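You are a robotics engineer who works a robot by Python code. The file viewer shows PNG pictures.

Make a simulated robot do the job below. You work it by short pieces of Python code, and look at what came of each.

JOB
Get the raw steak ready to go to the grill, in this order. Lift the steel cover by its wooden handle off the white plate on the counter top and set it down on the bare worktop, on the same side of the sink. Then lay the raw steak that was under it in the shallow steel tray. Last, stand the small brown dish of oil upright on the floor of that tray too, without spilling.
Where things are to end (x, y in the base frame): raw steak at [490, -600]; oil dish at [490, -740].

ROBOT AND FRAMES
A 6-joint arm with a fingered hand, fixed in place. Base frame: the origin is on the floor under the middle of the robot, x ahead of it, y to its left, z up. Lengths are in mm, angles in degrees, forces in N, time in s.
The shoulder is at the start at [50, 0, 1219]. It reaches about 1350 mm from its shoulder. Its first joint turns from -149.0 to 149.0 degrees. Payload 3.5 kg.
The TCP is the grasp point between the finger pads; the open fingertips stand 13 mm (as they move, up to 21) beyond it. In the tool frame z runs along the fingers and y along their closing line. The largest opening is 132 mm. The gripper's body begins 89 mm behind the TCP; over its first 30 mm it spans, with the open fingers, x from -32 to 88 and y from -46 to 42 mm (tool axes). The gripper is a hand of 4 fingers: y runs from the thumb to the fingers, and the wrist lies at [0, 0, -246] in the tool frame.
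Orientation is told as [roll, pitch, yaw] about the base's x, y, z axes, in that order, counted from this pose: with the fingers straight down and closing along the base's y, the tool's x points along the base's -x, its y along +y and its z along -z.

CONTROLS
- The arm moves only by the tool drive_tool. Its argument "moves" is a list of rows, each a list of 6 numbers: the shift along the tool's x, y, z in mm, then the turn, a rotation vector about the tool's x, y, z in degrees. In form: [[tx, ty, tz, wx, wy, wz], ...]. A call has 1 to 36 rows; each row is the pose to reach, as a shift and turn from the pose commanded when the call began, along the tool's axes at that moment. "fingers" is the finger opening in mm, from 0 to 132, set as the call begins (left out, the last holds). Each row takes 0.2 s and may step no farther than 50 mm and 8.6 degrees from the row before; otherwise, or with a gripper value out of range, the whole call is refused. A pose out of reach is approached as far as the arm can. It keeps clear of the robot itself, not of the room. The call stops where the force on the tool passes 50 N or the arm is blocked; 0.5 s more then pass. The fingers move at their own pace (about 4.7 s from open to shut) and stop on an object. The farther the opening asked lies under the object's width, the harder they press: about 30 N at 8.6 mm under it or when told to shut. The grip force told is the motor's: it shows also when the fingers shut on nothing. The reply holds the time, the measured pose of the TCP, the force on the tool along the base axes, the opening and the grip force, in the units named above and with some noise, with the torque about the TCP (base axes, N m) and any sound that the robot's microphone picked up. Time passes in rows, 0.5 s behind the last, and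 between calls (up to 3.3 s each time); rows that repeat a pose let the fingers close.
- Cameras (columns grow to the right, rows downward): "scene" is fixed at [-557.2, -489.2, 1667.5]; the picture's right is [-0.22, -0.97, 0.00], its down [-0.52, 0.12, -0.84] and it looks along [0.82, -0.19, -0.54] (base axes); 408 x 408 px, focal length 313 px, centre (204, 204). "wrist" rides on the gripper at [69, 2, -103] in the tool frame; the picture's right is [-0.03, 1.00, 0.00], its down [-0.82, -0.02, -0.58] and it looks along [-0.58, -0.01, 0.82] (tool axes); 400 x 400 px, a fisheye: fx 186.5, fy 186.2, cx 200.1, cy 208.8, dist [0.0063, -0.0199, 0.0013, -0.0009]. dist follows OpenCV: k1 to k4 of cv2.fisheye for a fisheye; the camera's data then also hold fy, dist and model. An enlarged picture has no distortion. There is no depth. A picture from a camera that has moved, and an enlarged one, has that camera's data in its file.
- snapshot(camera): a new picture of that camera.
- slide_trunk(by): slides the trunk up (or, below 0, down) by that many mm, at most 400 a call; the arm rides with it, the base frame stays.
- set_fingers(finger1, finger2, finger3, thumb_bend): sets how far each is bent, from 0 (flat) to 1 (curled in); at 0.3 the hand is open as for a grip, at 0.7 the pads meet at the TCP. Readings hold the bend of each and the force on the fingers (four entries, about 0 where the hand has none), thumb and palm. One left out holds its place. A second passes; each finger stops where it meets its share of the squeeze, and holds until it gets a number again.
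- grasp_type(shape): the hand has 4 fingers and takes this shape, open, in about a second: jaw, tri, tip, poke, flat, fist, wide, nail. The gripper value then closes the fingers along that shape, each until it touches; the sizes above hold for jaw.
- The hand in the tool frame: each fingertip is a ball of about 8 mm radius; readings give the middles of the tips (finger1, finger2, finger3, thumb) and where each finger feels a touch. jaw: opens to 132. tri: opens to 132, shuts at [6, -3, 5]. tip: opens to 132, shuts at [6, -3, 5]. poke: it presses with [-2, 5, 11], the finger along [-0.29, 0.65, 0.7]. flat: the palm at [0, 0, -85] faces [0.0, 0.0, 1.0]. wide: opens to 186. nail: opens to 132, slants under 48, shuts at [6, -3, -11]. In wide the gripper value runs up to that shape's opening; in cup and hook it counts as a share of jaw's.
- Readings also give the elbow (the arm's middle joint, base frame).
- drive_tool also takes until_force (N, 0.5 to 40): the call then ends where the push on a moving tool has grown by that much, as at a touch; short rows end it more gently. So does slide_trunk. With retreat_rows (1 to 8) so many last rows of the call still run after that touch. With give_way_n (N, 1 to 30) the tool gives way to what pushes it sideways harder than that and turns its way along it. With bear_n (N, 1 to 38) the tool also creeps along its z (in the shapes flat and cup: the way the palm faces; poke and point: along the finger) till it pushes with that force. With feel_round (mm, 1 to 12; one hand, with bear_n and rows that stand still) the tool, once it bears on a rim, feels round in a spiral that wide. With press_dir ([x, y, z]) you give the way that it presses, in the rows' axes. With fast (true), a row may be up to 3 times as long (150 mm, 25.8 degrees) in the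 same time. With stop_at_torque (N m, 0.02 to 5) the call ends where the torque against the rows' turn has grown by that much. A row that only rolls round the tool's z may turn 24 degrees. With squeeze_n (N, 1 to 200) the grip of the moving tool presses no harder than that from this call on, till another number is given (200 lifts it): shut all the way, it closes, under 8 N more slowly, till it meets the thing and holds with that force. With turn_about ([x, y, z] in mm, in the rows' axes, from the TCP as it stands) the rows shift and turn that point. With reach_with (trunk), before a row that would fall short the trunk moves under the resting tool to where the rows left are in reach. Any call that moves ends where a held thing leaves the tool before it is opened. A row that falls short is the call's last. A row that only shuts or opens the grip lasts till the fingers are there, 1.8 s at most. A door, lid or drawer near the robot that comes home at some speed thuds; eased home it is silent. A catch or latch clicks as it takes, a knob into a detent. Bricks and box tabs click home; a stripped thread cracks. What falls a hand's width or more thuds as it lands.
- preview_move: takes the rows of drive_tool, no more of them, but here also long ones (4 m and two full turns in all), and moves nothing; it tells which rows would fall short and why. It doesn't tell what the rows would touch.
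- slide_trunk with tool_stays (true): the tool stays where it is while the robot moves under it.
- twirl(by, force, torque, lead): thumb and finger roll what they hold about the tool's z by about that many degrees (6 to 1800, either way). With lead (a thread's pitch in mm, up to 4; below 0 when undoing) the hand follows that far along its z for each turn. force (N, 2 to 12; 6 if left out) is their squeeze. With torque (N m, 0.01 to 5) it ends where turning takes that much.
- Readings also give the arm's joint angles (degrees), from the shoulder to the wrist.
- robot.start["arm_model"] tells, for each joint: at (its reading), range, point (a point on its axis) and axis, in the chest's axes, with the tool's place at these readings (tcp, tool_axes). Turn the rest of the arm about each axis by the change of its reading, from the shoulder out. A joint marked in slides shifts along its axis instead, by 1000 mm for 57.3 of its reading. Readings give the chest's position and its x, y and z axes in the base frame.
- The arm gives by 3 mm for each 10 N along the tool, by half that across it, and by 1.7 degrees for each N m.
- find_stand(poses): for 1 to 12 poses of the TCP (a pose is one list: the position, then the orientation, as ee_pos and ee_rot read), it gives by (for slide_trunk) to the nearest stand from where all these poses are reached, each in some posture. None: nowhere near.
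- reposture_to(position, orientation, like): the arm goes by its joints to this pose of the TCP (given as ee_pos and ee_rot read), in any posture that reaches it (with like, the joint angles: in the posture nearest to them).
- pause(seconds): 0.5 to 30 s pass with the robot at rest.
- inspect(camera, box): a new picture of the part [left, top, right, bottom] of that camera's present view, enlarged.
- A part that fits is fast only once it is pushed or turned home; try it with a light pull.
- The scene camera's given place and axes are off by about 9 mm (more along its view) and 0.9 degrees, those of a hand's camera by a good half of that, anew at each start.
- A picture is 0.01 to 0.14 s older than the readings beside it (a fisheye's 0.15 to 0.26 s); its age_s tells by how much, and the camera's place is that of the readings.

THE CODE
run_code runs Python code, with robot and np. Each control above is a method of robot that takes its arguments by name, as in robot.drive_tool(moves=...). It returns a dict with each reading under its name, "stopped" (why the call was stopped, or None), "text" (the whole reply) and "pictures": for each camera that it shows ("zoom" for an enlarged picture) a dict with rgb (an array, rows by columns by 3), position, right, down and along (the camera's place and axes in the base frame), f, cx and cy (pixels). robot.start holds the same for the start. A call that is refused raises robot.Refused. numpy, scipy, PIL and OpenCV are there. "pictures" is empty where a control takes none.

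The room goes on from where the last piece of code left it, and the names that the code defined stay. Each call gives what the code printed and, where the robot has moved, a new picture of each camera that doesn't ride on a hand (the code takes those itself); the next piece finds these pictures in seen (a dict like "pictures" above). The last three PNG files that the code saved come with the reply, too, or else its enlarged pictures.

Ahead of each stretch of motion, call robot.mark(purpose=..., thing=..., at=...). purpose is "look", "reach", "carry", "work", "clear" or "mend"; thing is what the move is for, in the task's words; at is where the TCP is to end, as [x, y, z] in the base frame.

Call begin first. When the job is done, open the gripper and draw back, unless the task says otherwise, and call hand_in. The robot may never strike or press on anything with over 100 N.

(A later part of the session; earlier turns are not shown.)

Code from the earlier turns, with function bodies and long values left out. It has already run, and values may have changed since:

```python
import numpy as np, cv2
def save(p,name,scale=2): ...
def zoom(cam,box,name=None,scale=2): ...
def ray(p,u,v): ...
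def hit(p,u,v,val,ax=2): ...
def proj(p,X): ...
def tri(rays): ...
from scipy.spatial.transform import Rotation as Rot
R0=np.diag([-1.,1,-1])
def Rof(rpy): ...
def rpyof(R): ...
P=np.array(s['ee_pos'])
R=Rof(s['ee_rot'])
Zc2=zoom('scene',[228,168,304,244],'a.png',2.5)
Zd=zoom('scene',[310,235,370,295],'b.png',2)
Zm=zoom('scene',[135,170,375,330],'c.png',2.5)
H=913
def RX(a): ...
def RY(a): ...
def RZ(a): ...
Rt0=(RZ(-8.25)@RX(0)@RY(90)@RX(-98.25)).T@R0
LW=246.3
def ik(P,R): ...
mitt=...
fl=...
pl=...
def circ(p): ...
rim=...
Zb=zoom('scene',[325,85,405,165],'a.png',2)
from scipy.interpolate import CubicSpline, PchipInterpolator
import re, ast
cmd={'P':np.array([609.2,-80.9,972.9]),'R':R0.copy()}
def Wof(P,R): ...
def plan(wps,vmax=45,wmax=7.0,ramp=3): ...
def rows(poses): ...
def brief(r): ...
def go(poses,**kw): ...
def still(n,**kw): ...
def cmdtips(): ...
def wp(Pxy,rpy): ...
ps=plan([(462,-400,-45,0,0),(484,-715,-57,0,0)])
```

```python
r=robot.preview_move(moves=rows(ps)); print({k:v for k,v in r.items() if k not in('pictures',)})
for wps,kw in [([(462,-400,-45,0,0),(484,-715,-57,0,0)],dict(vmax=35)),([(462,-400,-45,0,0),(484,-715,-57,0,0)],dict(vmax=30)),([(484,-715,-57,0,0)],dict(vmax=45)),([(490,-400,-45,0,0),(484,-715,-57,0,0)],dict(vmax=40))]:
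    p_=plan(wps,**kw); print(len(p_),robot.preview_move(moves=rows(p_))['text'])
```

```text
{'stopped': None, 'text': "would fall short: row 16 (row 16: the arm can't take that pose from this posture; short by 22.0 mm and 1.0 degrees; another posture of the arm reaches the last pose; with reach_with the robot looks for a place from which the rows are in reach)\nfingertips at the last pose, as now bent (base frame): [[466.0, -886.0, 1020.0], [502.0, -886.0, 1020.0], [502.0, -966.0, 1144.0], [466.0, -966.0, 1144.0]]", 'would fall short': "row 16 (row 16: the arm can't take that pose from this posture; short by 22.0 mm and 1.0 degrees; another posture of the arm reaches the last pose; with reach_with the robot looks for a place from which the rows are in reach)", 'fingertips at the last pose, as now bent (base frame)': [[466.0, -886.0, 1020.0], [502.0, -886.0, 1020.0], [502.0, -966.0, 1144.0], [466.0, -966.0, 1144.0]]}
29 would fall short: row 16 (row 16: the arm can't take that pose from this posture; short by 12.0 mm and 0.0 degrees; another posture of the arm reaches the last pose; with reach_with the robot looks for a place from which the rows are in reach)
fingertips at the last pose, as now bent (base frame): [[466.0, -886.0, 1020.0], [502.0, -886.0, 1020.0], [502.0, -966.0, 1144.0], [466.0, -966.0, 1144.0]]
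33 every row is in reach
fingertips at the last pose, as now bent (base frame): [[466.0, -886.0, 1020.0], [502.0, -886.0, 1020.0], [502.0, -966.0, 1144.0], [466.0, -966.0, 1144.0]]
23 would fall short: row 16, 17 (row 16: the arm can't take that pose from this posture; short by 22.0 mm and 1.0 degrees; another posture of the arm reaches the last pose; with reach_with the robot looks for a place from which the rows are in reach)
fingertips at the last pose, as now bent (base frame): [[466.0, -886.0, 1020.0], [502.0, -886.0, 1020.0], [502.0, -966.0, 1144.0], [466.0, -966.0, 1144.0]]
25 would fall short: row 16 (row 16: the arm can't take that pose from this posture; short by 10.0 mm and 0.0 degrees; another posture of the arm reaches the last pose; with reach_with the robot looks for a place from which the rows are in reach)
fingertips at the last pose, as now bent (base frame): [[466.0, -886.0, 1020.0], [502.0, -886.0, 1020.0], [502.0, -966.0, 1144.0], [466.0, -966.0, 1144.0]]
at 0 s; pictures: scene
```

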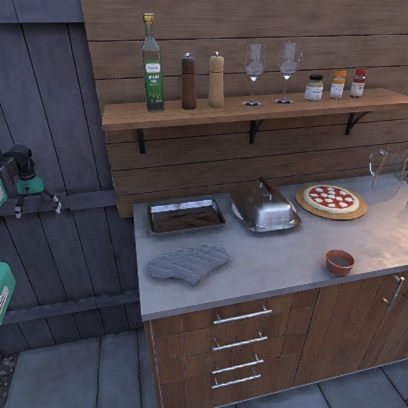

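```python
ps=plan([(462,-400,-45,0,0),(484,-715,-57,0,0)],vmax=30)
robot.mark(purpose='reach',thing='wooden handle of the steel cover',at=[484,-990,1046])
r=go(ps,fingers=56)
print(cmd['P'],cmdtips())
W1=robot.snapshot(camera='wrist')['pictures']['wrist'];save(W1,'a.png',2.5)
Z1=zoom('scene',[200,125,310,235],'b.png',2.5)
r1=r
```

```text
{'stopped': None, 'clock': 1.9, 'ee_pos': [561.0, -203.0, 979.0], 'ee_rot': [-13.2, 0.0, 0.0], 'wrist_force': [0.0, 0.3, -0.8], 'ft_torque': [0.05, 0.0, 0.0], 'opening': 47.0, 'finger_force': 0.0, 'shape': 'jaw', 'bend': [0.59, 0.59, 0.59, 0.54], 'finger forces': [0.0, 0.0, 0.0, 0.0, 0.0, 0.0], 'fingertips': [[18.1, 26.2, 4.2], [-17.6, 26.3, 4.3], [-18.0, -27.8, 4.2], [18.1, -32.4, 4.4]], 'joint angles': [16.0, 0.0, 1.5, 1.5, -12.7, -86.4, -105.7], 'out of reach, approached as far as the arm can': "row 7 (row 7: the arm can't take that pose from this posture; short by 31.0 mm and 3.0 degrees)", "joints allow a turn about the tool's z of": [270.0, -60.0], 'trunk travel left (down, up)': [-884.0, 86.0], 'chest position': [-0.4, 0.3, 1219.2]}
[ 484.  -921.6 1085.1] every row is in reach
fingertips at the last pose, as now bent (base frame): [[543.0, -173.0, 963.0], [579.0, -173.0, 963.0], [579.0, -232.0, 977.0], [543.0, -235.0, 978.0]]
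at 2 s; pictures: scene, a.png, b.png
```

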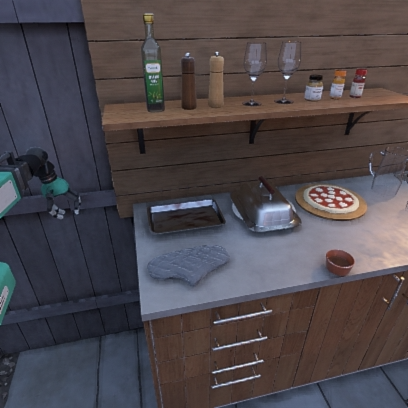

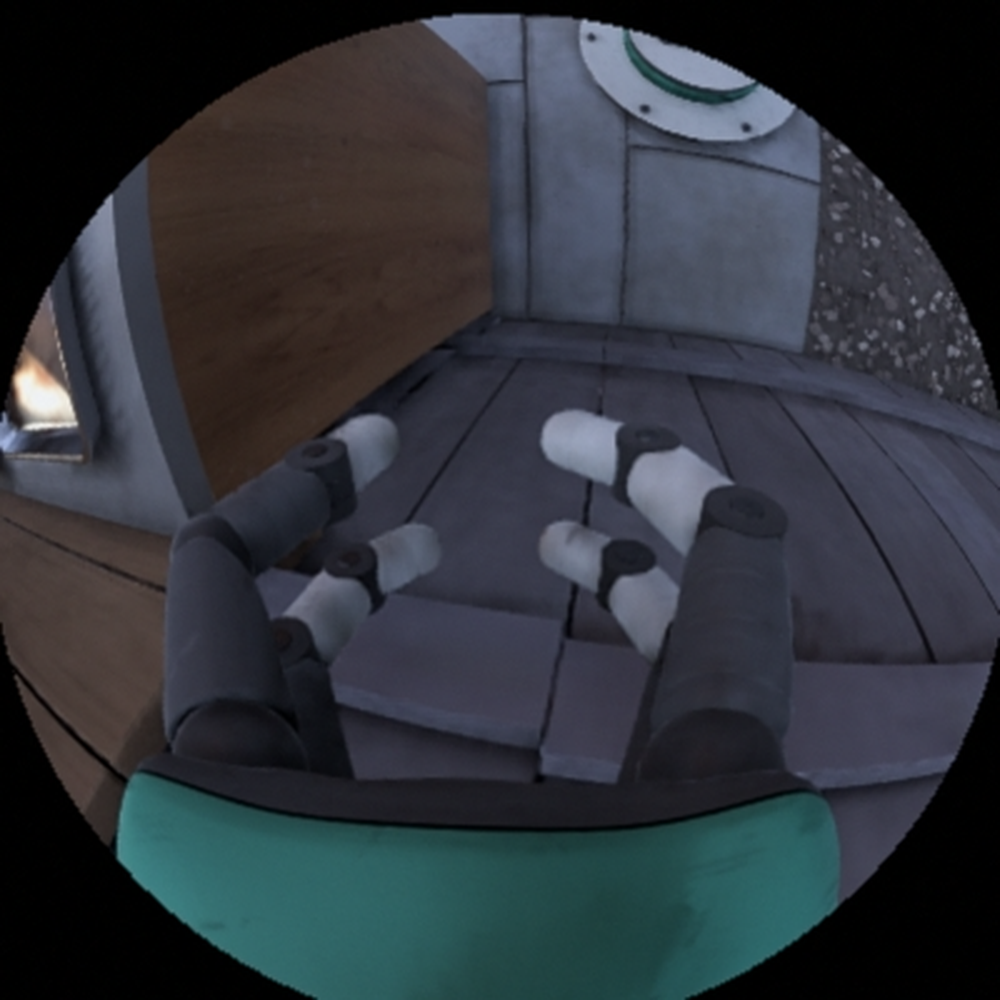

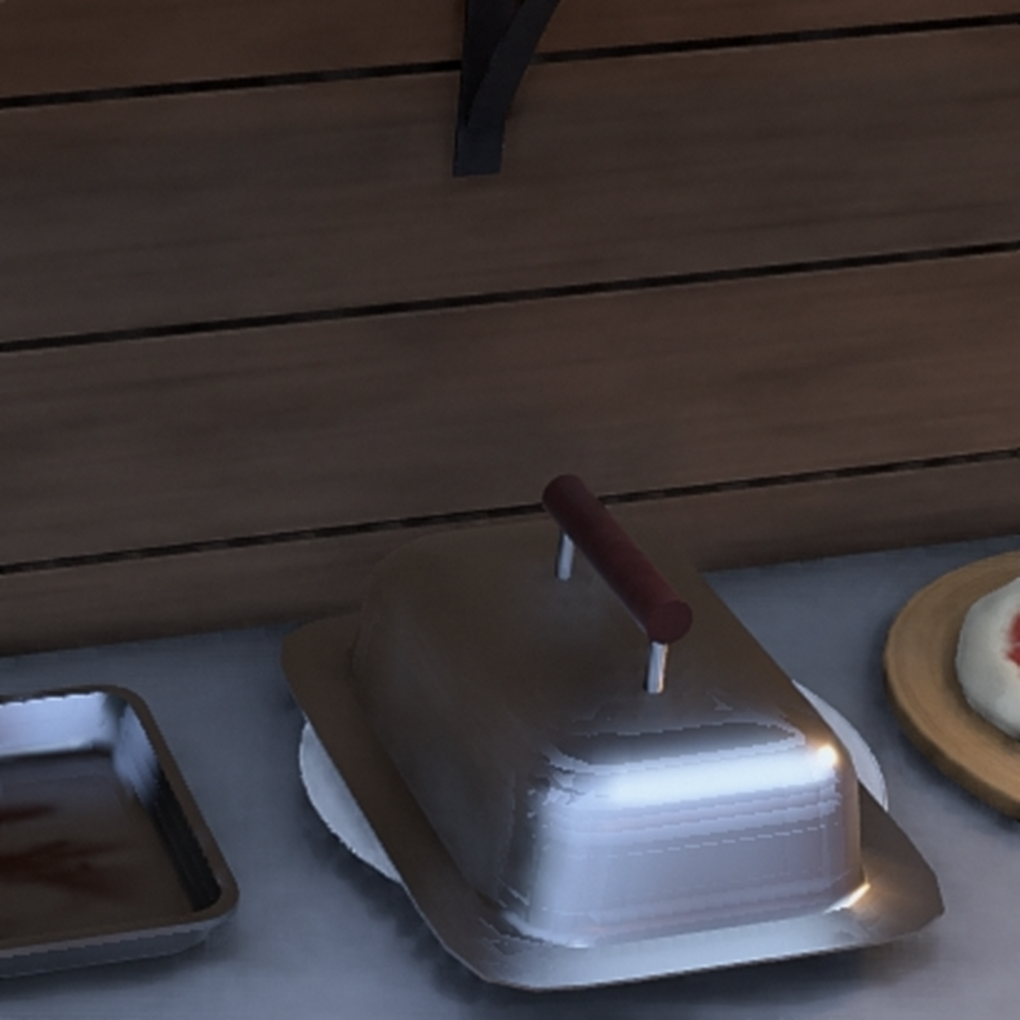

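```python
print(r1['text'])
for i in range(4,9): print(i+1,ps[i][0],rpyof(ps[i][1]),ik(*ps[i])['rad'])
cmd['P'],cmd['R']=ps[5][0].copy(),ps[5][1].copy()
W=Wof(cmd['P'],cmd['R']);u=np.array([W[0]-50,W[1],0]);rad=np.linalg.norm(u);u/=rad
for rr in (470,485,500,515,525,540,800,1050,1070,1090,1105,1120):
    print(rr,robot.preview_move(moves=rows([(cmd['P']+u*(rr-rad),cmd['R'])]))['text'].split('\n')[0])
```

```text
clock: 1.9
ee_pos: [561.0, -203.0, 979.0]
ee_rot: [-13.2, 0.0, 0.0]
wrist_force: [0.0, 0.3, -0.8]
ft_torque: [0.05, 0.0, 0.0]
opening: 47.0
finger_force: 0.0
shape: jaw
bend: [0.59, 0.59, 0.59, 0.54]
finger forces: [0.0, 0.0, 0.0, 0.0, 0.0, 0.0]
fingertips: [[18.1, 26.2, 4.2], [-17.6, 26.3, 4.3], [-18.0, -27.8, 4.2], [18.1, -32.4, 4.4]]
joint angles: [16.0, 0.0, 1.5, 1.5, -12.7, -86.4, -105.7]
elbow: [464.1, -121.6, 1219.9]
out of reach, approached as far as the arm can: row 7 (row 7: the arm can't take that pose from this posture; short by 31.0 mm and 3.0 degrees)
joints allow a turn about the tool's z of: [270.0, -60.0]
trunk travel left (down, up): [-884.0, 86.0]
chest position: [-0.4, 0.3, 1219.2]
chest axes: [[1.0, 0.0, 0.0], [0.0, 1.0, 0.0], [0.0, 0.0, 1.0]]
5 [ 568.8 -174.6  976.9] [-10.3   0.    0. ] 535
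6 [ 557.8 -201.5  979.4] [-13.2   0.    0. ] 528
7 [ 547.1 -228.4  982.4] [-16.   0.   0.] 522
8 [ 536.7 -255.5  985.9] [-18.7   0.    0. ] 518
9 [ 526.6 -282.6  989.9] [-21.4   0.    0. ] 514
470 would fall short: row 1 (row 1: joint 2, 3 at its end (1 is at the shoulder); short by 14.0 mm and 0.0 degrees; no clear posture reaches the last pose from here; with reach_with the robot looks for a place from which the rows are in reach)
485 every row is in reach
500 every row is in reach
515 every row is in reach
525 every row is in reach
540 every row is in reach
800 would fall short: row 1 (row 1: the arm can't take that pose from this posture; short by 148.0 mm and 0.0 degrees; no clear posture reaches the last pose from here; with reach_with the robot looks for a place from which the rows are in reach)
1050 would fall short: row 1 (row 1: the arm can't take that pose from this posture; short by 392.0 mm and 0.0 degrees; no clear posture reaches the last pose from here; with reach_with the robot looks for a place from which the rows are in reach)
1070 would fall short: row 1 (row 1: the arm can't take that pose from this posture; short by 407.0 mm and 0.0 degrees; no clear posture reaches the last pose from here; with reach_with the robot looks for a place from which the rows are in reach)
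1090 would fall short: row 1 (row 1: the arm can't take that pose from this posture; short by 433.0 mm and 0.0 degrees; no clear posture reaches the last pose from here; with reach_with the robot looks for a place from which the rows are in reach)
1105 would fall short: row 1 (row 1: the arm can't take that pose from this posture; short by 445.0 mm and 0.0 degrees; no clear posture reaches the last pose from here; with reach_with the robot looks for a place from which the rows are in reach)
1120 would fall short: row 1 (row 1: the arm can't take that pose from this posture; short by 457.0 mm and 0.0 degrees; no clear posture reaches the last pose from here; with reach_with the robot looks for a place from which the rows are in reach)
at 2 s; pictures: scene
```

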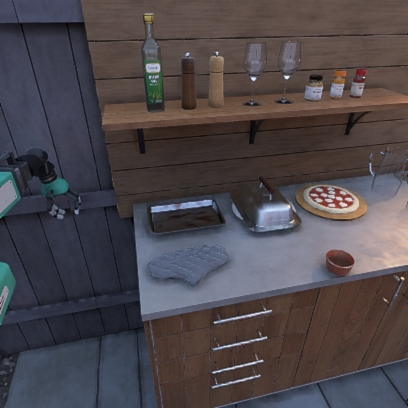

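```python
cmd['P']=np.array([561.0,-203.0,979.4])
def pv(p_,**kw): return robot.preview_move(moves=rows(p_),**kw)['text'].split('\n')[0]
for wps in ([(490,-400,-45,0,0),(484,-715,-57,0,0)],[(484,-715,-57,0,0)]):
  for vm in (25,28,30,33,36,40,45,49):
    p_=plan(wps,vmax=vm); print(vm,len(p_),min(ik(*q)['rad'] for q in p_),pv(p_))
print(pv([p_[-1]]))
for pose in ([484,-990,1046,-45,0,0],[484,-990,935,0,0,0],[484,-990,935,0,0,-90],[104,-1106,935,0,0,-90],[104,-1120,935,0,0,-90]):
    print(pose,robot.find_stand(poses=[pose])['text'])
```

```text
25 33 528 would fall short: row 3, 4, 5, 6, 7, 8, 9, 10, 11, 12 (row 3: the arm can't take that pose from this posture; short by 9.0 mm and 1.0 degrees; no clear posture reaches the last pose from here; with reach_with the robot looks for a place from which the rows are in reach)
28 30 528 would fall short: row 3, 4, 5, 6, 7, 8, 9, 10, 11, 12 (row 3: the arm can't take that pose from this posture; short by 10.0 mm and 1.0 degrees; no clear posture reaches the last pose from here; with reach_with the robot looks for a place from which the rows are in reach)
30 28 528 would fall short: row 3, 4, 5, 6, 7, 8, 9, 10, 11, 12 (row 3: the arm can't take that pose from this posture; short by 10.0 mm and 1.0 degrees; no clear posture reaches the last pose from here; with reach_with the robot looks for a place from which the rows are in reach)
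33 26 528 would fall short: row 3, 4, 5, 6, 7, 8, 9, 10, 11, 12 (row 3: the arm can't take that pose from this posture; short by 11.0 mm and 1.0 degrees; no clear posture reaches the last pose from here; with reach_with the robot looks for a place from which the rows are in reach)
36 24 528 would fall short: row 3, 4, 5, 6, 7, 8, 9, 10, 11, 12 (row 3: the arm can't take that pose from this posture; short by 8.0 mm and 1.0 degrees; no clear posture reaches the last pose from here; with reach_with the robot looks for a place from which the rows are in reach)
40 22 528 would fall short: row 3, 4, 5, 6, 7, 8, 9, 10, 11, 12 (row 3: the arm can't take that pose from this posture; short by 9.0 mm and 1.0 degrees; no clear posture reaches the last pose from here; with reach_with the robot looks for a place from which the rows are in reach)
45 20 528 would fall short: row 3, 4, 5, 6, 7, 8, 9, 10, 11, 12 (row 3: the arm can't take that pose from this posture; short by 10.0 mm and 1.0 degrees; no clear posture reaches the last pose from here; with reach_with the robot looks for a place from which the rows are in reach)
49 18 528 would fall short: row 3, 4, 5, 6, 7, 8, 9, 10, 11, 12 (row 3: the arm can't take that pose from this posture; short by 12.0 mm and 1.0 degrees; no clear posture reaches the last pose from here; with reach_with the robot looks for a place from which the rows are in reach)
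25 33 532 would fall short: row 3, 4, 5, 6, 7, 8, 9, 10, 11, 12 (row 3: the arm can't take that pose from this posture; short by 9.0 mm and 1.0 degrees; no clear posture reaches the last pose from here; with reach_with the robot looks for a place from which the rows are in reach)
28 30 532 would fall short: row 3, 4, 5, 6, 7, 8, 9, 10, 11, 12 (row 3: the arm can't take that pose from this posture; short by 10.0 mm and 1.0 degrees; no clear posture reaches the last pose from here; with reach_with the robot looks for a place from which the rows are in reach)
30 28 533 would fall short: row 3, 4, 5, 6, 7, 8, 9, 10, 11, 12 (row 3: the arm can't take that pose from this posture; short by 11.0 mm and 1.0 degrees; no clear posture reaches the last pose from here; with reach_with the robot looks for a place from which the rows are in reach)
33 26 533 would fall short: row 3, 4, 5, 6, 7, 8, 9, 10, 11, 12 (row 3: the arm can't take that pose from this posture; short by 12.0 mm and 1.0 degrees; no clear posture reaches the last pose from here; with reach_with the robot looks for a place from which the rows are in reach)
36 24 533 would fall short: row 3, 4, 5, 6, 7, 8, 9, 10, 11, 12 (row 3: the arm can't take that pose from this posture; short by 9.0 mm and 1.0 degrees; no clear posture reaches the last pose from here; with reach_with the robot looks for a place from which the rows are in reach)
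40 22 533 would fall short: row 3, 4, 5, 6, 7, 8, 9, 10, 11, 12 (row 3: the arm can't take that pose from this posture; short by 9.0 mm and 1.0 degrees; no clear posture reaches the last pose from here; with reach_with the robot looks for a place from which the rows are in reach)
45 20 533 would fall short: row 3, 4, 5, 6, 7, 8, 9, 10, 11, 12 (row 3: the arm can't take that pose from this posture; short by 11.0 mm and 1.0 degrees; no clear posture reaches the last pose from here; with reach_with the robot looks for a place from which the rows are in reach)
49 18 533 would fall short: row 3, 4, 5, 6, 7, 8, 9, 10, 11, 12 (row 3: the arm can't take that pose from this posture; short by 12.0 mm and 1.0 degrees; no clear posture reaches the last pose from here; with reach_with the robot looks for a place from which the rows are in reach)
would fall short: row 1 (row 1: the arm can't take that pose from this posture; short by 706.0 mm and 42.0 degrees; no clear posture reaches the last pose from here; with reach_with the robot looks for a place from which the rows are in reach)
[484, -990, 1046, -45, 0, 0] by: 0.0
[484, -990, 935, 0, 0, 0] by: None
[484, -990, 935, 0, 0, -90] by: None
[104, -1106, 935, 0, 0, -90] by: None
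[104, -1120, 935, 0, 0, -90] by: None
at 2 s; pictures: scene
```

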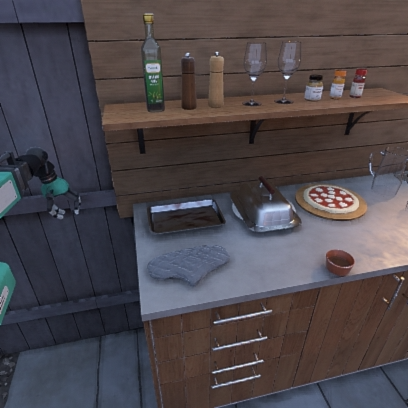

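```python
p_=plan([(490,-400,-45,0,0),(484,-715,-57,0,0)],vmax=40)
for dz in np.arange(-4,4.1,0.5):
    print(dz,pv([(a+[0,0,dz],b) for a,b in p_])[:170])
for dz in (-30,-10.5,-10.25,-10,-9.75,9.75,10,10.25,10.5,30):
    print(dz,pv([(cmd['P']+[0,0,dz],cmd['R'])])[:200])
```

```text
-4.0 would fall short: row 1, 2, 3, 4, 5, 6, 7, 8, 9, 10, 11, 12, 13, 14, 15, 17, 18, 19, 20, 21, 22 (row 1: the arm can't take that pose from this posture; short by 8.0 mm an
-3.5 would fall short: row 1, 2, 3, 4, 5, 6, 7, 8, 9, 10, 11, 12, 13, 14, 15, 17, 18, 19, 20, 21, 22 (row 1: the arm can't take that pose from this posture; short by 8.0 mm an
-3.0 would fall short: row 1, 2, 3, 4, 5, 6, 7, 8, 9, 10, 11, 12, 13, 14, 15, 19, 20, 22 (row 1: the arm can't take that pose from this posture; short by 7.0 mm and 1.0 degree
-2.5 would fall short: row 1, 2, 3, 4, 5, 6, 7, 8, 9, 10, 11, 12, 13, 15, 20, 22 (row 1: the arm can't take that pose from this posture; short by 6.0 mm and 1.0 degrees; no cl
-2.0 would fall short: row 1, 2, 3, 4, 5, 6, 7, 8, 9, 10, 11, 12, 13, 20 (row 1: the arm can't take that pose from this posture; short by 5.0 mm and 1.0 degrees; no clear post
-1.5 would fall short: row 2, 3, 4, 5, 6, 7, 8, 9, 10, 11, 12, 13, 20 (row 2: the arm can't take that pose from this posture; short by 19.0 mm and 2.0 degrees; no clear postur
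-1.0 would fall short: row 2, 3, 4, 5, 6, 7, 8, 9, 10, 11, 12, 13 (row 2: the arm can't take that pose from this posture; short by 10.0 mm and 1.0 degrees; no clear posture re
-0.5 would fall short: row 3, 4, 5, 6, 7, 8, 9, 10, 11, 12 (row 3: the arm can't take that pose from this posture; short by 18.0 mm and 2.0 degrees; no clear posture reaches t
0.0 would fall short: row 3, 4, 5, 6, 7, 8, 9, 10, 11, 12 (row 3: the arm can't take that pose from this posture; short by 9.0 mm and 1.0 degrees; no clear posture reaches th
0.5 would fall short: row 4, 5, 6, 7, 8, 9, 10, 11, 12 (row 4: the arm can't take that pose from this posture; short by 10.0 mm and 1.0 degrees; no clear posture reaches the 
1.0 would fall short: row 5, 6, 7, 8, 9, 10, 11 (row 5: the arm can't take that pose from this posture; short by 29.0 mm and 3.0 degrees; no clear posture reaches the last po
1.5 would fall short: row 5, 6, 7, 9 (row 5: the arm can't take that pose from this posture; short by 19.0 mm and 2.0 degrees; another posture of the arm reaches the last pos
2.0 would fall short: row 5, 6, 7 (row 5: the arm can't take that pose from this posture; short by 10.0 mm and 1.0 degrees; another posture of the arm reaches the last pose; 
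2.5 every row is in reach
3.0 every row is in reach
3.5 every row is in reach
4.0 would fall short: row 1, 16 (row 1: the arm can't take that pose from this posture; short by 6.0 mm and 0.0 degrees; another posture of the arm reaches the last pose; wit
-30 would fall short: row 1 (row 1: the arm can't take that pose from this posture; short by 31.0 mm and 0.0 degrees; no clear posture reaches the last pose from here; with reach_with the robot looks for 
-10.5 would fall short: row 1 (row 1: the arm can't take that pose from this posture; short by 11.0 mm and 0.0 degrees; no clear posture reaches the last pose from here; with reach_with the robot looks for 
-10.25 would fall short: row 1 (row 1: the arm can't take that pose from this posture; short by 11.0 mm and 0.0 degrees; no clear posture reaches the last pose from here; with reach_with the robot looks for 
-10 would fall short: row 1 (row 1: the arm can't take that pose from this posture; short by 11.0 mm and 0.0 degrees; no clear posture reaches the last pose from here; with reach_with the robot looks for 
-9.75 would fall short: row 1 (row 1: the arm can't take that pose from this posture; short by 11.0 mm and 0.0 degrees; no clear posture reaches the last pose from here; with reach_with the robot looks for 
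9.75 would fall short: row 1 (row 1: the arm can't take that pose from this posture; short by 9.0 mm and 0.0 degrees; no clear posture reaches the last pose from here; it does with the tool turned by [30.0
10 would fall short: row 1 (row 1: the arm can't take that pose from this posture; short by 9.0 mm and 0.0 degrees; no clear posture reaches the last pose from here; with reach_with the robot looks for a
10.25 would fall short: row 1 (row 1: the arm can't take that pose from this posture; short by 9.0 mm and 0.0 degrees; no clear posture reaches the last pose from here; with reach_with the robot looks for a
10.5 would fall short: row 1 (row 1: the arm can't take that pose from this posture; short by 10.0 mm and 0.0 degrees; no clear posture reaches the last pose from here; with reach_with the robot looks for 
30 would fall short: row 1 (row 1: the arm can't take that pose from this posture; short by 29.0 mm and 0.0 degrees; no clear posture reaches the last pose from here; with reach_with the robot looks for
at 2 s; pictures: scene
```

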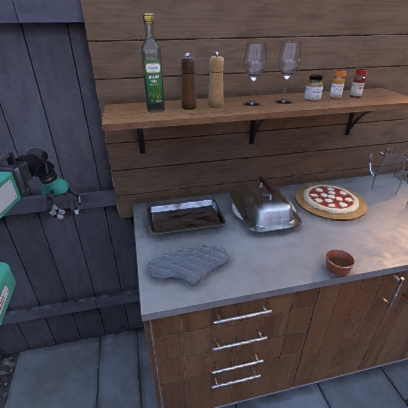

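```python
def short(p_):
    t=pv(p_); m=re.search(r'\(row (\d+):.*?short by ([\d.]+) mm and ([\d.]+)',t)
    return None if m is None else (int(m[1]),float(m[2]),float(m[3]))
base=[(a+[0,0,3],b) for a,b in p_]
for k in range(0,22,1):
    a,b=p_[k]
    up=[short(base[:k+1]+[(a+[0,0,d],b)]) for d in (30,30.5)]
    dn=[short(base[:k+1]+[(a+[0,0,-d],b)]) for d in (30,30.5)]
    q=ik(a,b)
    print(k+1,a,rpyof(b)[0].round(1),q['rad'],q['q5'],q['q6'],up,dn)
```

```text
1 [ 558.7 -212.3  980.4] -14.1 531 -13.5 -86.0 [(2, 28.0, 0.0), (2, 29.0, 0.0)] [(2, 32.0, 0.0), (2, 32.0, 0.0)]
2 [ 554.  -231.   982.5] -16.0 530 -15.2 -85.1 [(3, 27.0, 0.0), (3, 27.0, 0.0)] [(3, 33.0, 0.0), (3, 34.0, 0.0)]
3 [ 547.1 -258.9  986.1] -18.8 529 -17.7 -83.7 [(4, 27.0, 0.0), (4, 27.0, 0.0)] [(4, 33.0, 0.0), (4, 34.0, 0.0)]
4 [ 538.  -296.1  991.6] -22.4 528 -20.9 -81.6 [(5, 25.0, 0.0), (5, 26.0, 0.0)] [(5, 35.0, 0.0), (5, 35.0, 0.0)]
5 [ 529.1 -333.2  997.9] -26.0 529 -23.8 -79.2 [(6, 25.0, 0.0), (6, 25.0, 0.0)] [(6, 35.0, 0.0), (6, 35.0, 0.0)]
6 [ 520.6 -370.2 1004.8] -29.5 532 -26.6 -76.7 [(7, 25.0, 0.0), (7, 25.0, 0.0)] [(7, 35.0, 0.0), (7, 35.0, 0.0)]
7 [ 512.6 -407.3 1012.3] -32.8 538 -29.0 -74.0 [(8, 25.0, 0.0), (8, 26.0, 0.0)] [(8, 34.0, 0.0), (8, 35.0, 0.0)]
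8 [ 505.4 -444.5 1020. ] -36.0 545 -31.3 -71.1 [(9, 25.0, 0.0), (9, 25.0, 0.0)] [(9, 35.0, 0.0), (9, 35.0, 0.0)]
9 [ 499.1 -481.8 1027.8] -39.0 555 -33.2 -68.3 [(10, 25.0, 0.0), (10, 26.0, 0.0)] [(10, 34.0, 0.0), (10, 35.0, 0.0)]
10 [ 494.1 -519.4 1035.4] -41.7 569 -34.8 -65.4 [(11, 25.0, 0.0), (11, 26.0, 0.0)] [(11, 34.0, 0.0), (11, 35.0, 0.0)]
11 [ 490.8 -557.3 1042.3] -44.1 586 -36.1 -62.7 [(12, 26.0, 0.0), (12, 26.0, 0.0)] [(12, 34.0, 0.0), (12, 34.0, 0.0)]
12 [ 489.3 -595.4 1048.4] -46.1 606 -37.0 -60.2 [(13, 27.0, 0.0), (13, 27.0, 0.0)] [(13, 33.0, 0.0), (13, 33.0, 0.0)]
13 [ 488.2 -633.6 1054.5] -48.0 628 -37.8 -57.8 [(14, 28.0, 0.0), (14, 28.0, 0.0)] [(14, 31.0, 0.0), (14, 32.0, 0.0)]
14 [ 487.2 -671.8 1060.5] -49.9 652 -38.5 -55.5 [(15, 28.0, 0.0), (15, 28.0, 0.0)] [(15, 32.0, 0.0), (15, 32.0, 0.0)]
15 [ 486.4 -710.  1066.3] -51.6 677 -39.1 -53.2 [(16, 29.0, 0.0), (16, 30.0, 0.0)] [(16, 30.0, 0.0), (16, 30.0, 0.0)]
16 [ 485.6 -748.3 1071.6] -53.2 702 -39.6 -51.1 [(17, 28.0, 0.0), (17, 29.0, 0.0)] [(17, 31.0, 0.0), (17, 31.0, 0.0)]
17 [ 485.  -786.6 1076.4] -54.6 730 -39.9 -49.1 [(18, 28.0, 0.0), (18, 29.0, 0.0)] [(18, 30.0, 0.0), (18, 31.0, 0.0)]
18 [ 484.5 -825.1 1080.3] -55.7 758 -40.0 -47.4 [(19, 28.0, 0.0), (19, 29.0, 0.0)] [(19, 31.0, 0.0), (19, 31.0, 0.0)]
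19 [ 484.2 -863.6 1083.3] -56.5 789 -39.7 -45.9 [(20, 27.0, 0.0), (20, 27.0, 0.0)] [(20, 32.0, 0.0), (20, 33.0, 0.0)]
20 [ 484.  -892.6 1084.6] -56.9 812 -39.3 -45.0 [(21, 28.0, 0.0), (21, 29.0, 0.0)] [(21, 30.0, 0.0), (21, 31.0, 0.0)]
21 [ 484.  -911.9 1085. ] -57.0 828 -38.9 -44.4 [(22, 27.0, 0.0), (22, 28.0, 0.0)] [(22, 32.0, 0.0), (22, 32.0, 0.0)]
22 [ 484.  -921.6 1085.1] -57.0 836 -38.6 -44.2 [(23, 27.0, 0.0), (23, 28.0, 0.0)] [(23, 31.0, 0.0), (23, 32.0, 0.0)]
at 2 s; pictures: scene
```

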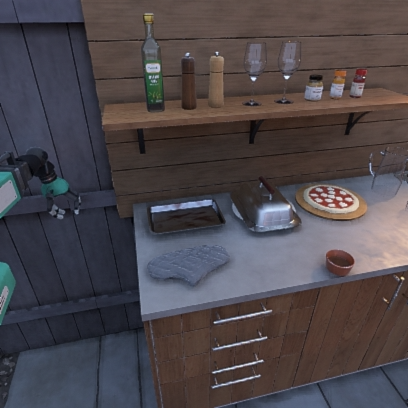

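```python
off=np.array([1.7,2.7,3.3,4,4.3,4.3,4.3,4.3,4.2,4,3.6,3,2.2,1.8,1.3,1.2,1.2,1.2,1.2,1.2,1.2,1.2])
for e in (-2,-1.5,-1,-.5,0,.5,1,1.5,2,2.5):
    print(e,pv([(a+[0,0,o+e],b) for (a,b),o in zip(p_,off)])[:100])
for rr in (900,1000,1030,1050,1060,1070,1080,1090,1100):
    print(rr,[robot.find_stand(poses=[[50+rr*np.cos(np.radians(80)),-rr*np.sin(np.radians(80)),z,0,0,-90]])['text'] for z in (973,935)])
```

```text
-2 every row is in reach
-1.5 every row is in reach
-1 every row is in reach
-0.5 every row is in reach
0 every row is in reach
0.5 every row is in reach
1 every row is in reach
1.5 every row is in reach
2 would fall short: row 1, 2 (row 1: the arm can't take that pose from this posture; short by 6.0 mm a
2.5 would fall short: row 1, 2, 4, 16 (row 1: the arm can't take that pose from this posture; short by 7
900 ['by: 0.0', 'by: None']
1000 ['by: 0.0', 'by: None']
1030 ['by: 0.0', 'by: None']
1050 ['by: None', 'by: None']
1060 ['by: None', 'by: None']
1070 ['by: None', 'by: None']
1080 ['by: None', 'by: None']
1090 ['by: None', 'by: None']
1100 ['by: None', 'by: None']
at 2 s; pictures: scene
```

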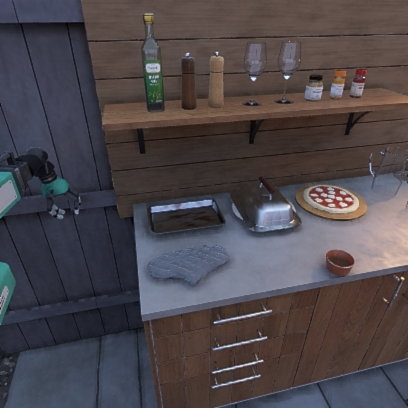

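```python
def sync(r):
    # commanded pose from the preview's fingertips; orientation from the reading
    cmd['P'],cmd['R']=np.array(r['ee_pos']),Rof(r['ee_rot'])
def go(poses,**kw):
    r=robot.drive_tool(moves=rows(poses),**kw)
    if r['stopped'] is None and not any('out of reach' in k for k in r): cmd['P'],cmd['R']=poses[-1][0].copy(),poses[-1][1].copy()
    else: sync(r)
    brief(r); return r
robot.mark(purpose='reach',thing='wooden handle of the steel cover',at=[484,-990,1046])
r=go([(a+[0,0,o-0.4],b) for (a,b),o in zip(p_,off)],fingers=56)
print(cmd['P'],cmdtips())
W2=robot.snapshot(camera='wrist')['pictures']['wrist'];save(W2,'a.png',2.5)
Z2=zoom('scene',[200,125,310,235],'b.png',2.5)
r2=r
```

```text
{'stopped': None, 'clock': 5.3, 'ee_pos': [488.2, -671.8, 1059.9], 'ee_rot': [-49.6, 0.0, 0.2], 'wrist_force': [0.0, 0.8, -0.5], 'ft_torque': [-0.01, -0.01, 0.0], 'opening': 55.9, 'finger_force': 0.1, 'shape': 'jaw', 'bend': [0.53, 0.53, 0.53, 0.53], 'finger forces': [0.0, 0.0, 0.0, 0.0, 0.0, 0.1], 'fingertips': [[17.8, 36.3, 5.3], [-17.9, 36.5, 5.0], [-18.5, -35.9, 4.8], [18.3, -36.4, 4.9]], 'joint angles': [47.9, 0.0, 4.9, 4.9, -38.2, -55.4, -125.8], 'out of reach, approached as far as the arm can': "row 15 (row 15: the arm can't take that pose from this posture; short by 36.0 mm and 2.0 degrees)", "joints allow a turn about the tool's z of": [290.0, -40.0], 'trunk travel left (down, up)': [-884.0, 86.0], 'chest position': [-0.4, 0.3, 1218.8]}
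[ 488.2 -671.8 1059.9] every row is in reach
fingertips at the last pose, as now bent (base frame): [[470.0, -653.0, 1032.0], [506.0, -653.0, 1032.0], [506.0, -700.0, 1087.0], [470.0, -700.0, 1087.0]]
at 5 s; pictures: scene, a.png, b.png
```

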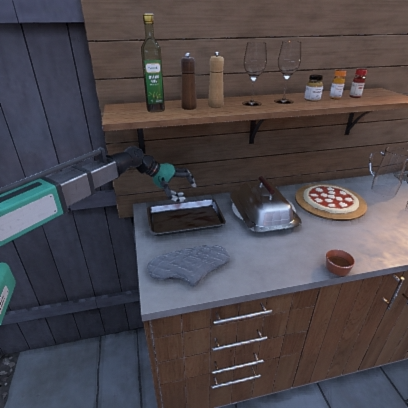

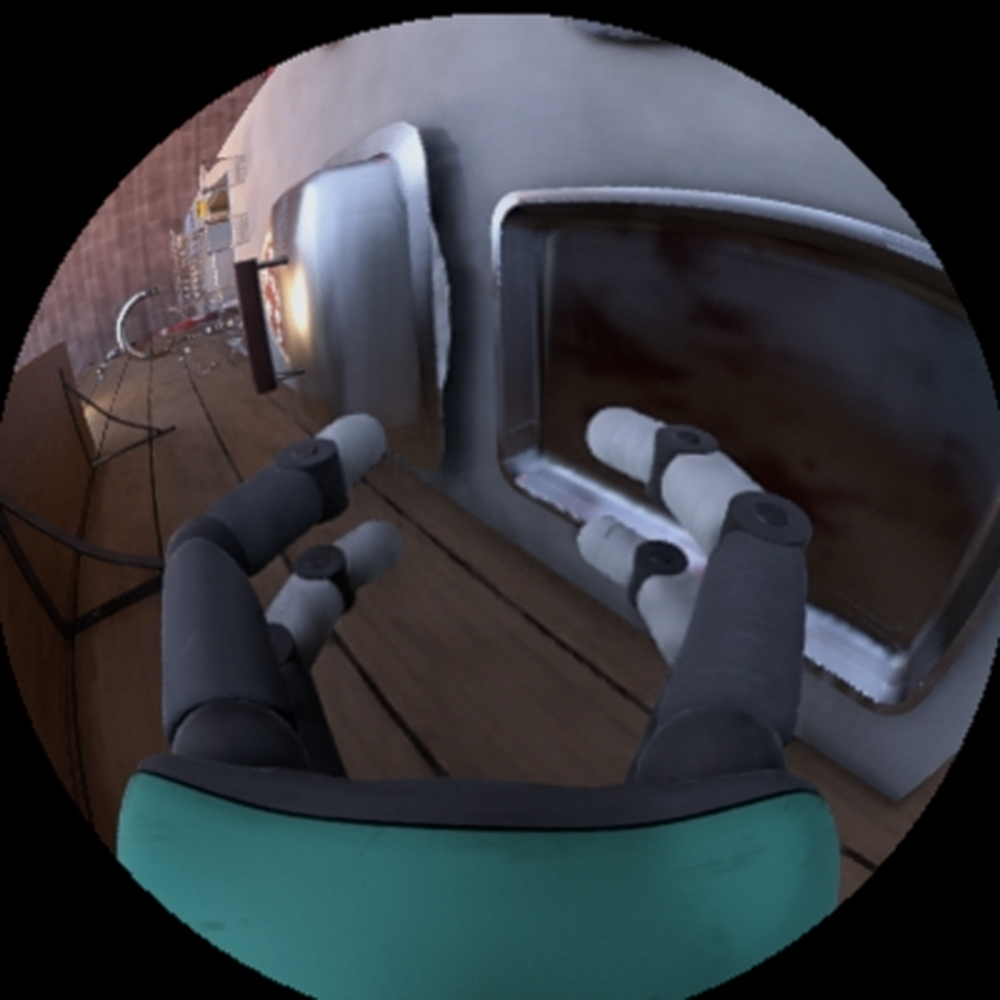

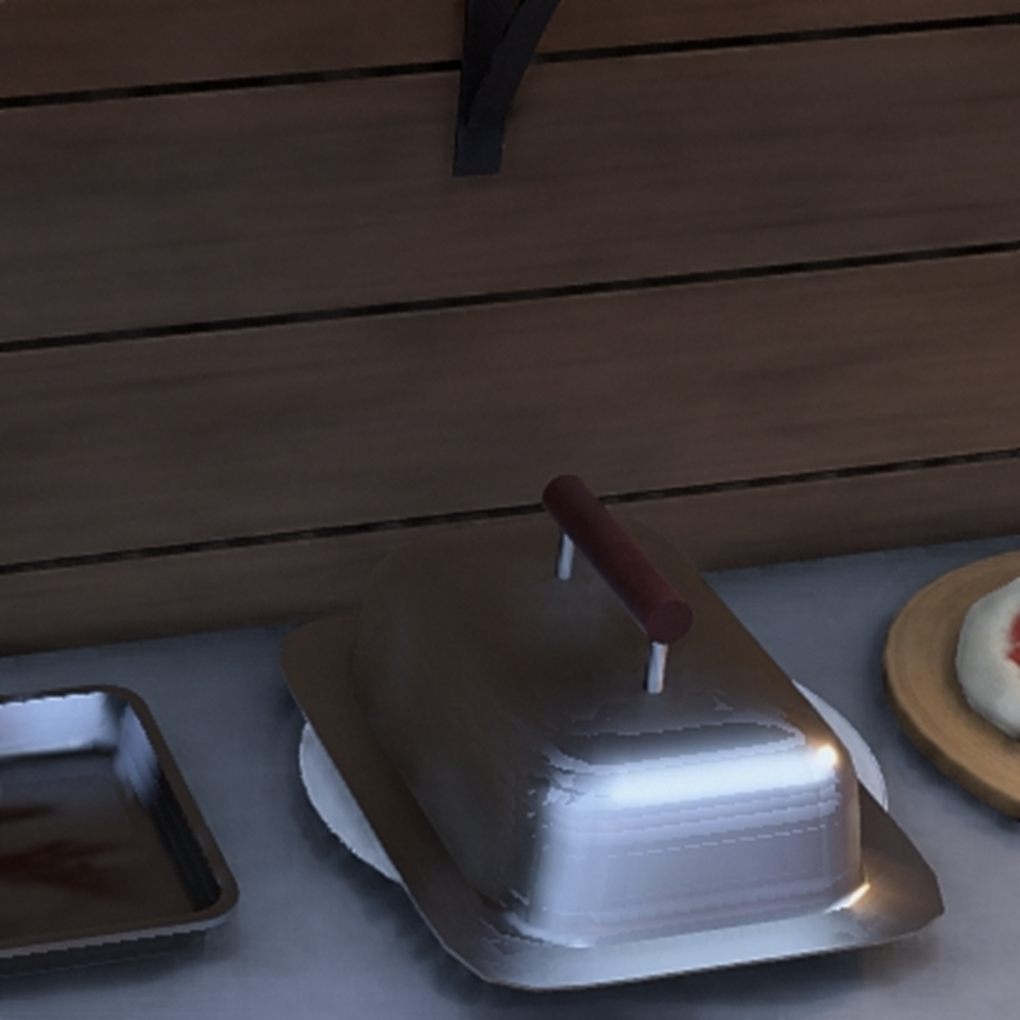

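```python
def offs(p_,dz=0,ks=None):
    base=[(a+[0,0,dz],b) for a,b in p_]; out=[]
    for k in (ks or range(len(p_))):
        a,b=p_[k]
        up=[short(base[:k+1]+[(a+[0,0,d],b)]) for d in (30,30.5)]
        dn=[short(base[:k+1]+[(a+[0,0,-d],b)]) for d in (30,30.5)]
        if any(x is None or x[0]!=k+2 for x in up+dn): out.append(np.nan)
        else: out.append((dn[0][1]+dn[1][1]-up[0][1]-up[1][1])/4)
    return np.array(out)
print('still',offs([(cmd['P'],cmd['R'])]*20,ks=[0,3,6,9,12,15,18]))
p_=plan([(484,-715,-57,0,0)],vmax=20)
print(len(p_),offs(p_))
for dz in np.arange(-6,6.1,1): print(dz,pv([(a+[0,0,dz],b) for a,b in p_])[:150])
p2=[(cmd['P']+[0,-20*i,0],cmd['R']) for i in range(1,16)]
print('flat',offs(p2))
for dz in np.arange(-6,6.1,1): print(dz,pv([(a+[0,0,dz],b) for a,b in p2])[:150])
```

```text
still [-1.2  0.5 -1.  -0.5 -2.5 -1.  -0.2]
16 [-2.  -1.2 -2.2 -1.2 -1.5 -1.8 -2.8 -1.8 -2.5 -2.2 -2.8 -3.5  nan  nan
  nan  nan]
-6.0 would fall short: row 1, 2, 3, 4, 5, 6, 7, 8, 9 (row 1: the arm can't take that pose from this posture; short by 5.0 mm and 0.0 degrees; no clear post
-5.0 would fall short: row 1, 5 (row 1: the arm can't take that pose from this posture; short by 4.0 mm and 0.0 degrees; another posture of the arm reaches
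-4.0 every row is in reach
-3.0 every row is in reach
-2.0 every row is in reach
-1.0 would fall short: row 16 (row 16: the arm can't take that pose from this posture; short by 5.0 mm and 0.0 degrees; no clear posture reaches the last p
0.0 would fall short: row 13, 14, 15, 16 (row 13: the arm can't take that pose from this posture; short by 10.0 mm and 0.0 degrees; no clear posture reach
1.0 would fall short: row 8, 12, 13, 14, 15, 16 (row 8: the arm can't take that pose from this posture; short by 11.0 mm and 0.0 degrees; no clear posture
2.0 would fall short: row 2, 3, 4, 7, 8, 9, 10, 11, 12, 13, 14, 15, 16 (row 2: the arm can't take that pose from this posture; short by 11.0 mm and 0.0 de
3.0 would fall short: row 1, 2, 3, 4, 5, 6, 7, 8, 9, 10, 11, 12, 13, 14, 15, 16 (row 1: the arm can't take that pose from this posture; short by 5.0 mm an
4.0 would fall short: row 1, 2, 3, 4, 5, 6, 7, 8, 9, 10, 11, 12, 13, 14, 15, 16 (row 1: the arm can't take that pose from this posture; short by 6.0 mm an
5.0 would fall short: row 1, 2, 3, 4, 5, 6, 7, 8, 9, 10, 11, 12, 13, 14, 15, 16 (row 1: the arm can't take that pose from this posture; short by 7.0 mm an
6.0 would fall short: row 1, 2, 3, 4, 5, 6, 7, 8, 9, 10, 11, 12, 13, 14, 15, 16 (row 1: the arm can't take that pose from this posture; short by 8.0 mm an
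flat [-2.  -1.8 -2.2 -1.2 -1.5 -2.  -2.8 -1.8 -2.8 -2.2 -2.8 -3.8  nan  nan
  nan]
-6.0 would fall short: row 1, 2, 3, 4, 5, 6, 7, 8, 9 (row 1: the arm can't take that pose from this posture; short by 11.0 mm and 0.0 degrees; no clear pos
-5.0 would fall short: row 1, 5 (row 1: the arm can't take that pose from this posture; short by 11.0 mm and 0.0 degrees; another posture of the arm reache
-4.0 every row is in reach
-3.0 every row is in reach
-2.0 every row is in reach
-1.0 would fall short: row 14, 15 (row 14: the arm can't take that pose from this posture; short by 11.0 mm and 0.0 degrees; no clear posture reaches the l
0.0 would fall short: row 13, 14, 15 (row 13: the arm can't take that pose from this posture; short by 10.0 mm and 0.0 degrees; no clear posture reaches t
1.0 would fall short: row 8, 10, 11, 12, 13, 14, 15 (row 8: the arm can't take that pose from this posture; short by 11.0 mm and 0.0 degrees; no clear pos
2.0 would fall short: row 2, 3, 4, 7, 8, 9, 10, 11, 12, 13, 14, 15 (row 2: the arm can't take that pose from this posture; short by 21.0 mm and 0.0 degree
3.0 would fall short: row 1, 2, 3, 4, 5, 6, 7, 8, 9, 10, 11, 12, 13, 14, 15 (row 1: the arm can't take that pose from this posture; short by 11.0 mm and 0
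4.0 would fall short: row 1, 2, 3, 4, 5, 6, 7, 8, 9, 10, 11, 12, 13, 14, 15 (row 1: the arm can't take that pose from this posture; short by 11.0 mm and 0
5.0 would fall short: row 1, 2, 3, 4, 5, 6, 7, 8, 9, 10, 11, 12, 13, 14, 15 (row 1: the arm can't take that pose from this posture; short by 12.0 mm and 0
6.0 would fall short: row 1, 2, 3, 4, 5, 6, 7, 8, 9, 10, 11, 12, 13, 14, 15 (row 1: the arm can't take that pose from this posture; short by 17.0 mm and 0
at 5 s; pictures: scene
```

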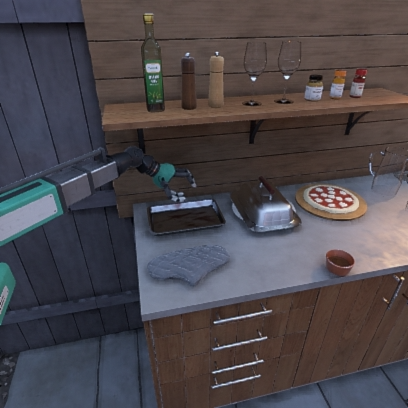

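```python
A2=zoom('wrist',[75,85,165,175],'a.png',2)
B2=zoom('wrist',[180,60,340,220],'b.png',2.5)
C2=zoom('scene',[150,150,215,215],'c.png',2)
tips2=np.array(r2['ee_pos'])+np.array(r2['fingertips'])@Rof(r2['ee_rot']).T
print(tips2,proj(C2,tips2)*2,proj(W2,tips2)*2.5)
print(proj(A2,[[423,-990,1046],[546,-990,1046],[430,-990,1008],[534,-990,1008]])*2)
```

```text
[[ 470.3 -652.4 1028.8]
 [ 506.  -651.9 1028.9]
 [ 506.8 -698.7 1084.1]
 [ 470.  -699.2 1084.4]] [[451.2 625.6]
 [429.9 568.3]
 [571.1 398.1]
 [597.  452.9]] [[636.7 445.5]
 [622.1 551.3]
 [386.8 557.7]
 [363.2 450.6]]
[[334.8 323.4]
 [469.8 720.8]
 [473.4 344.1]
 [561.8 665.6]]
at 5 s; pictures: a.png, b.png, c.png
```

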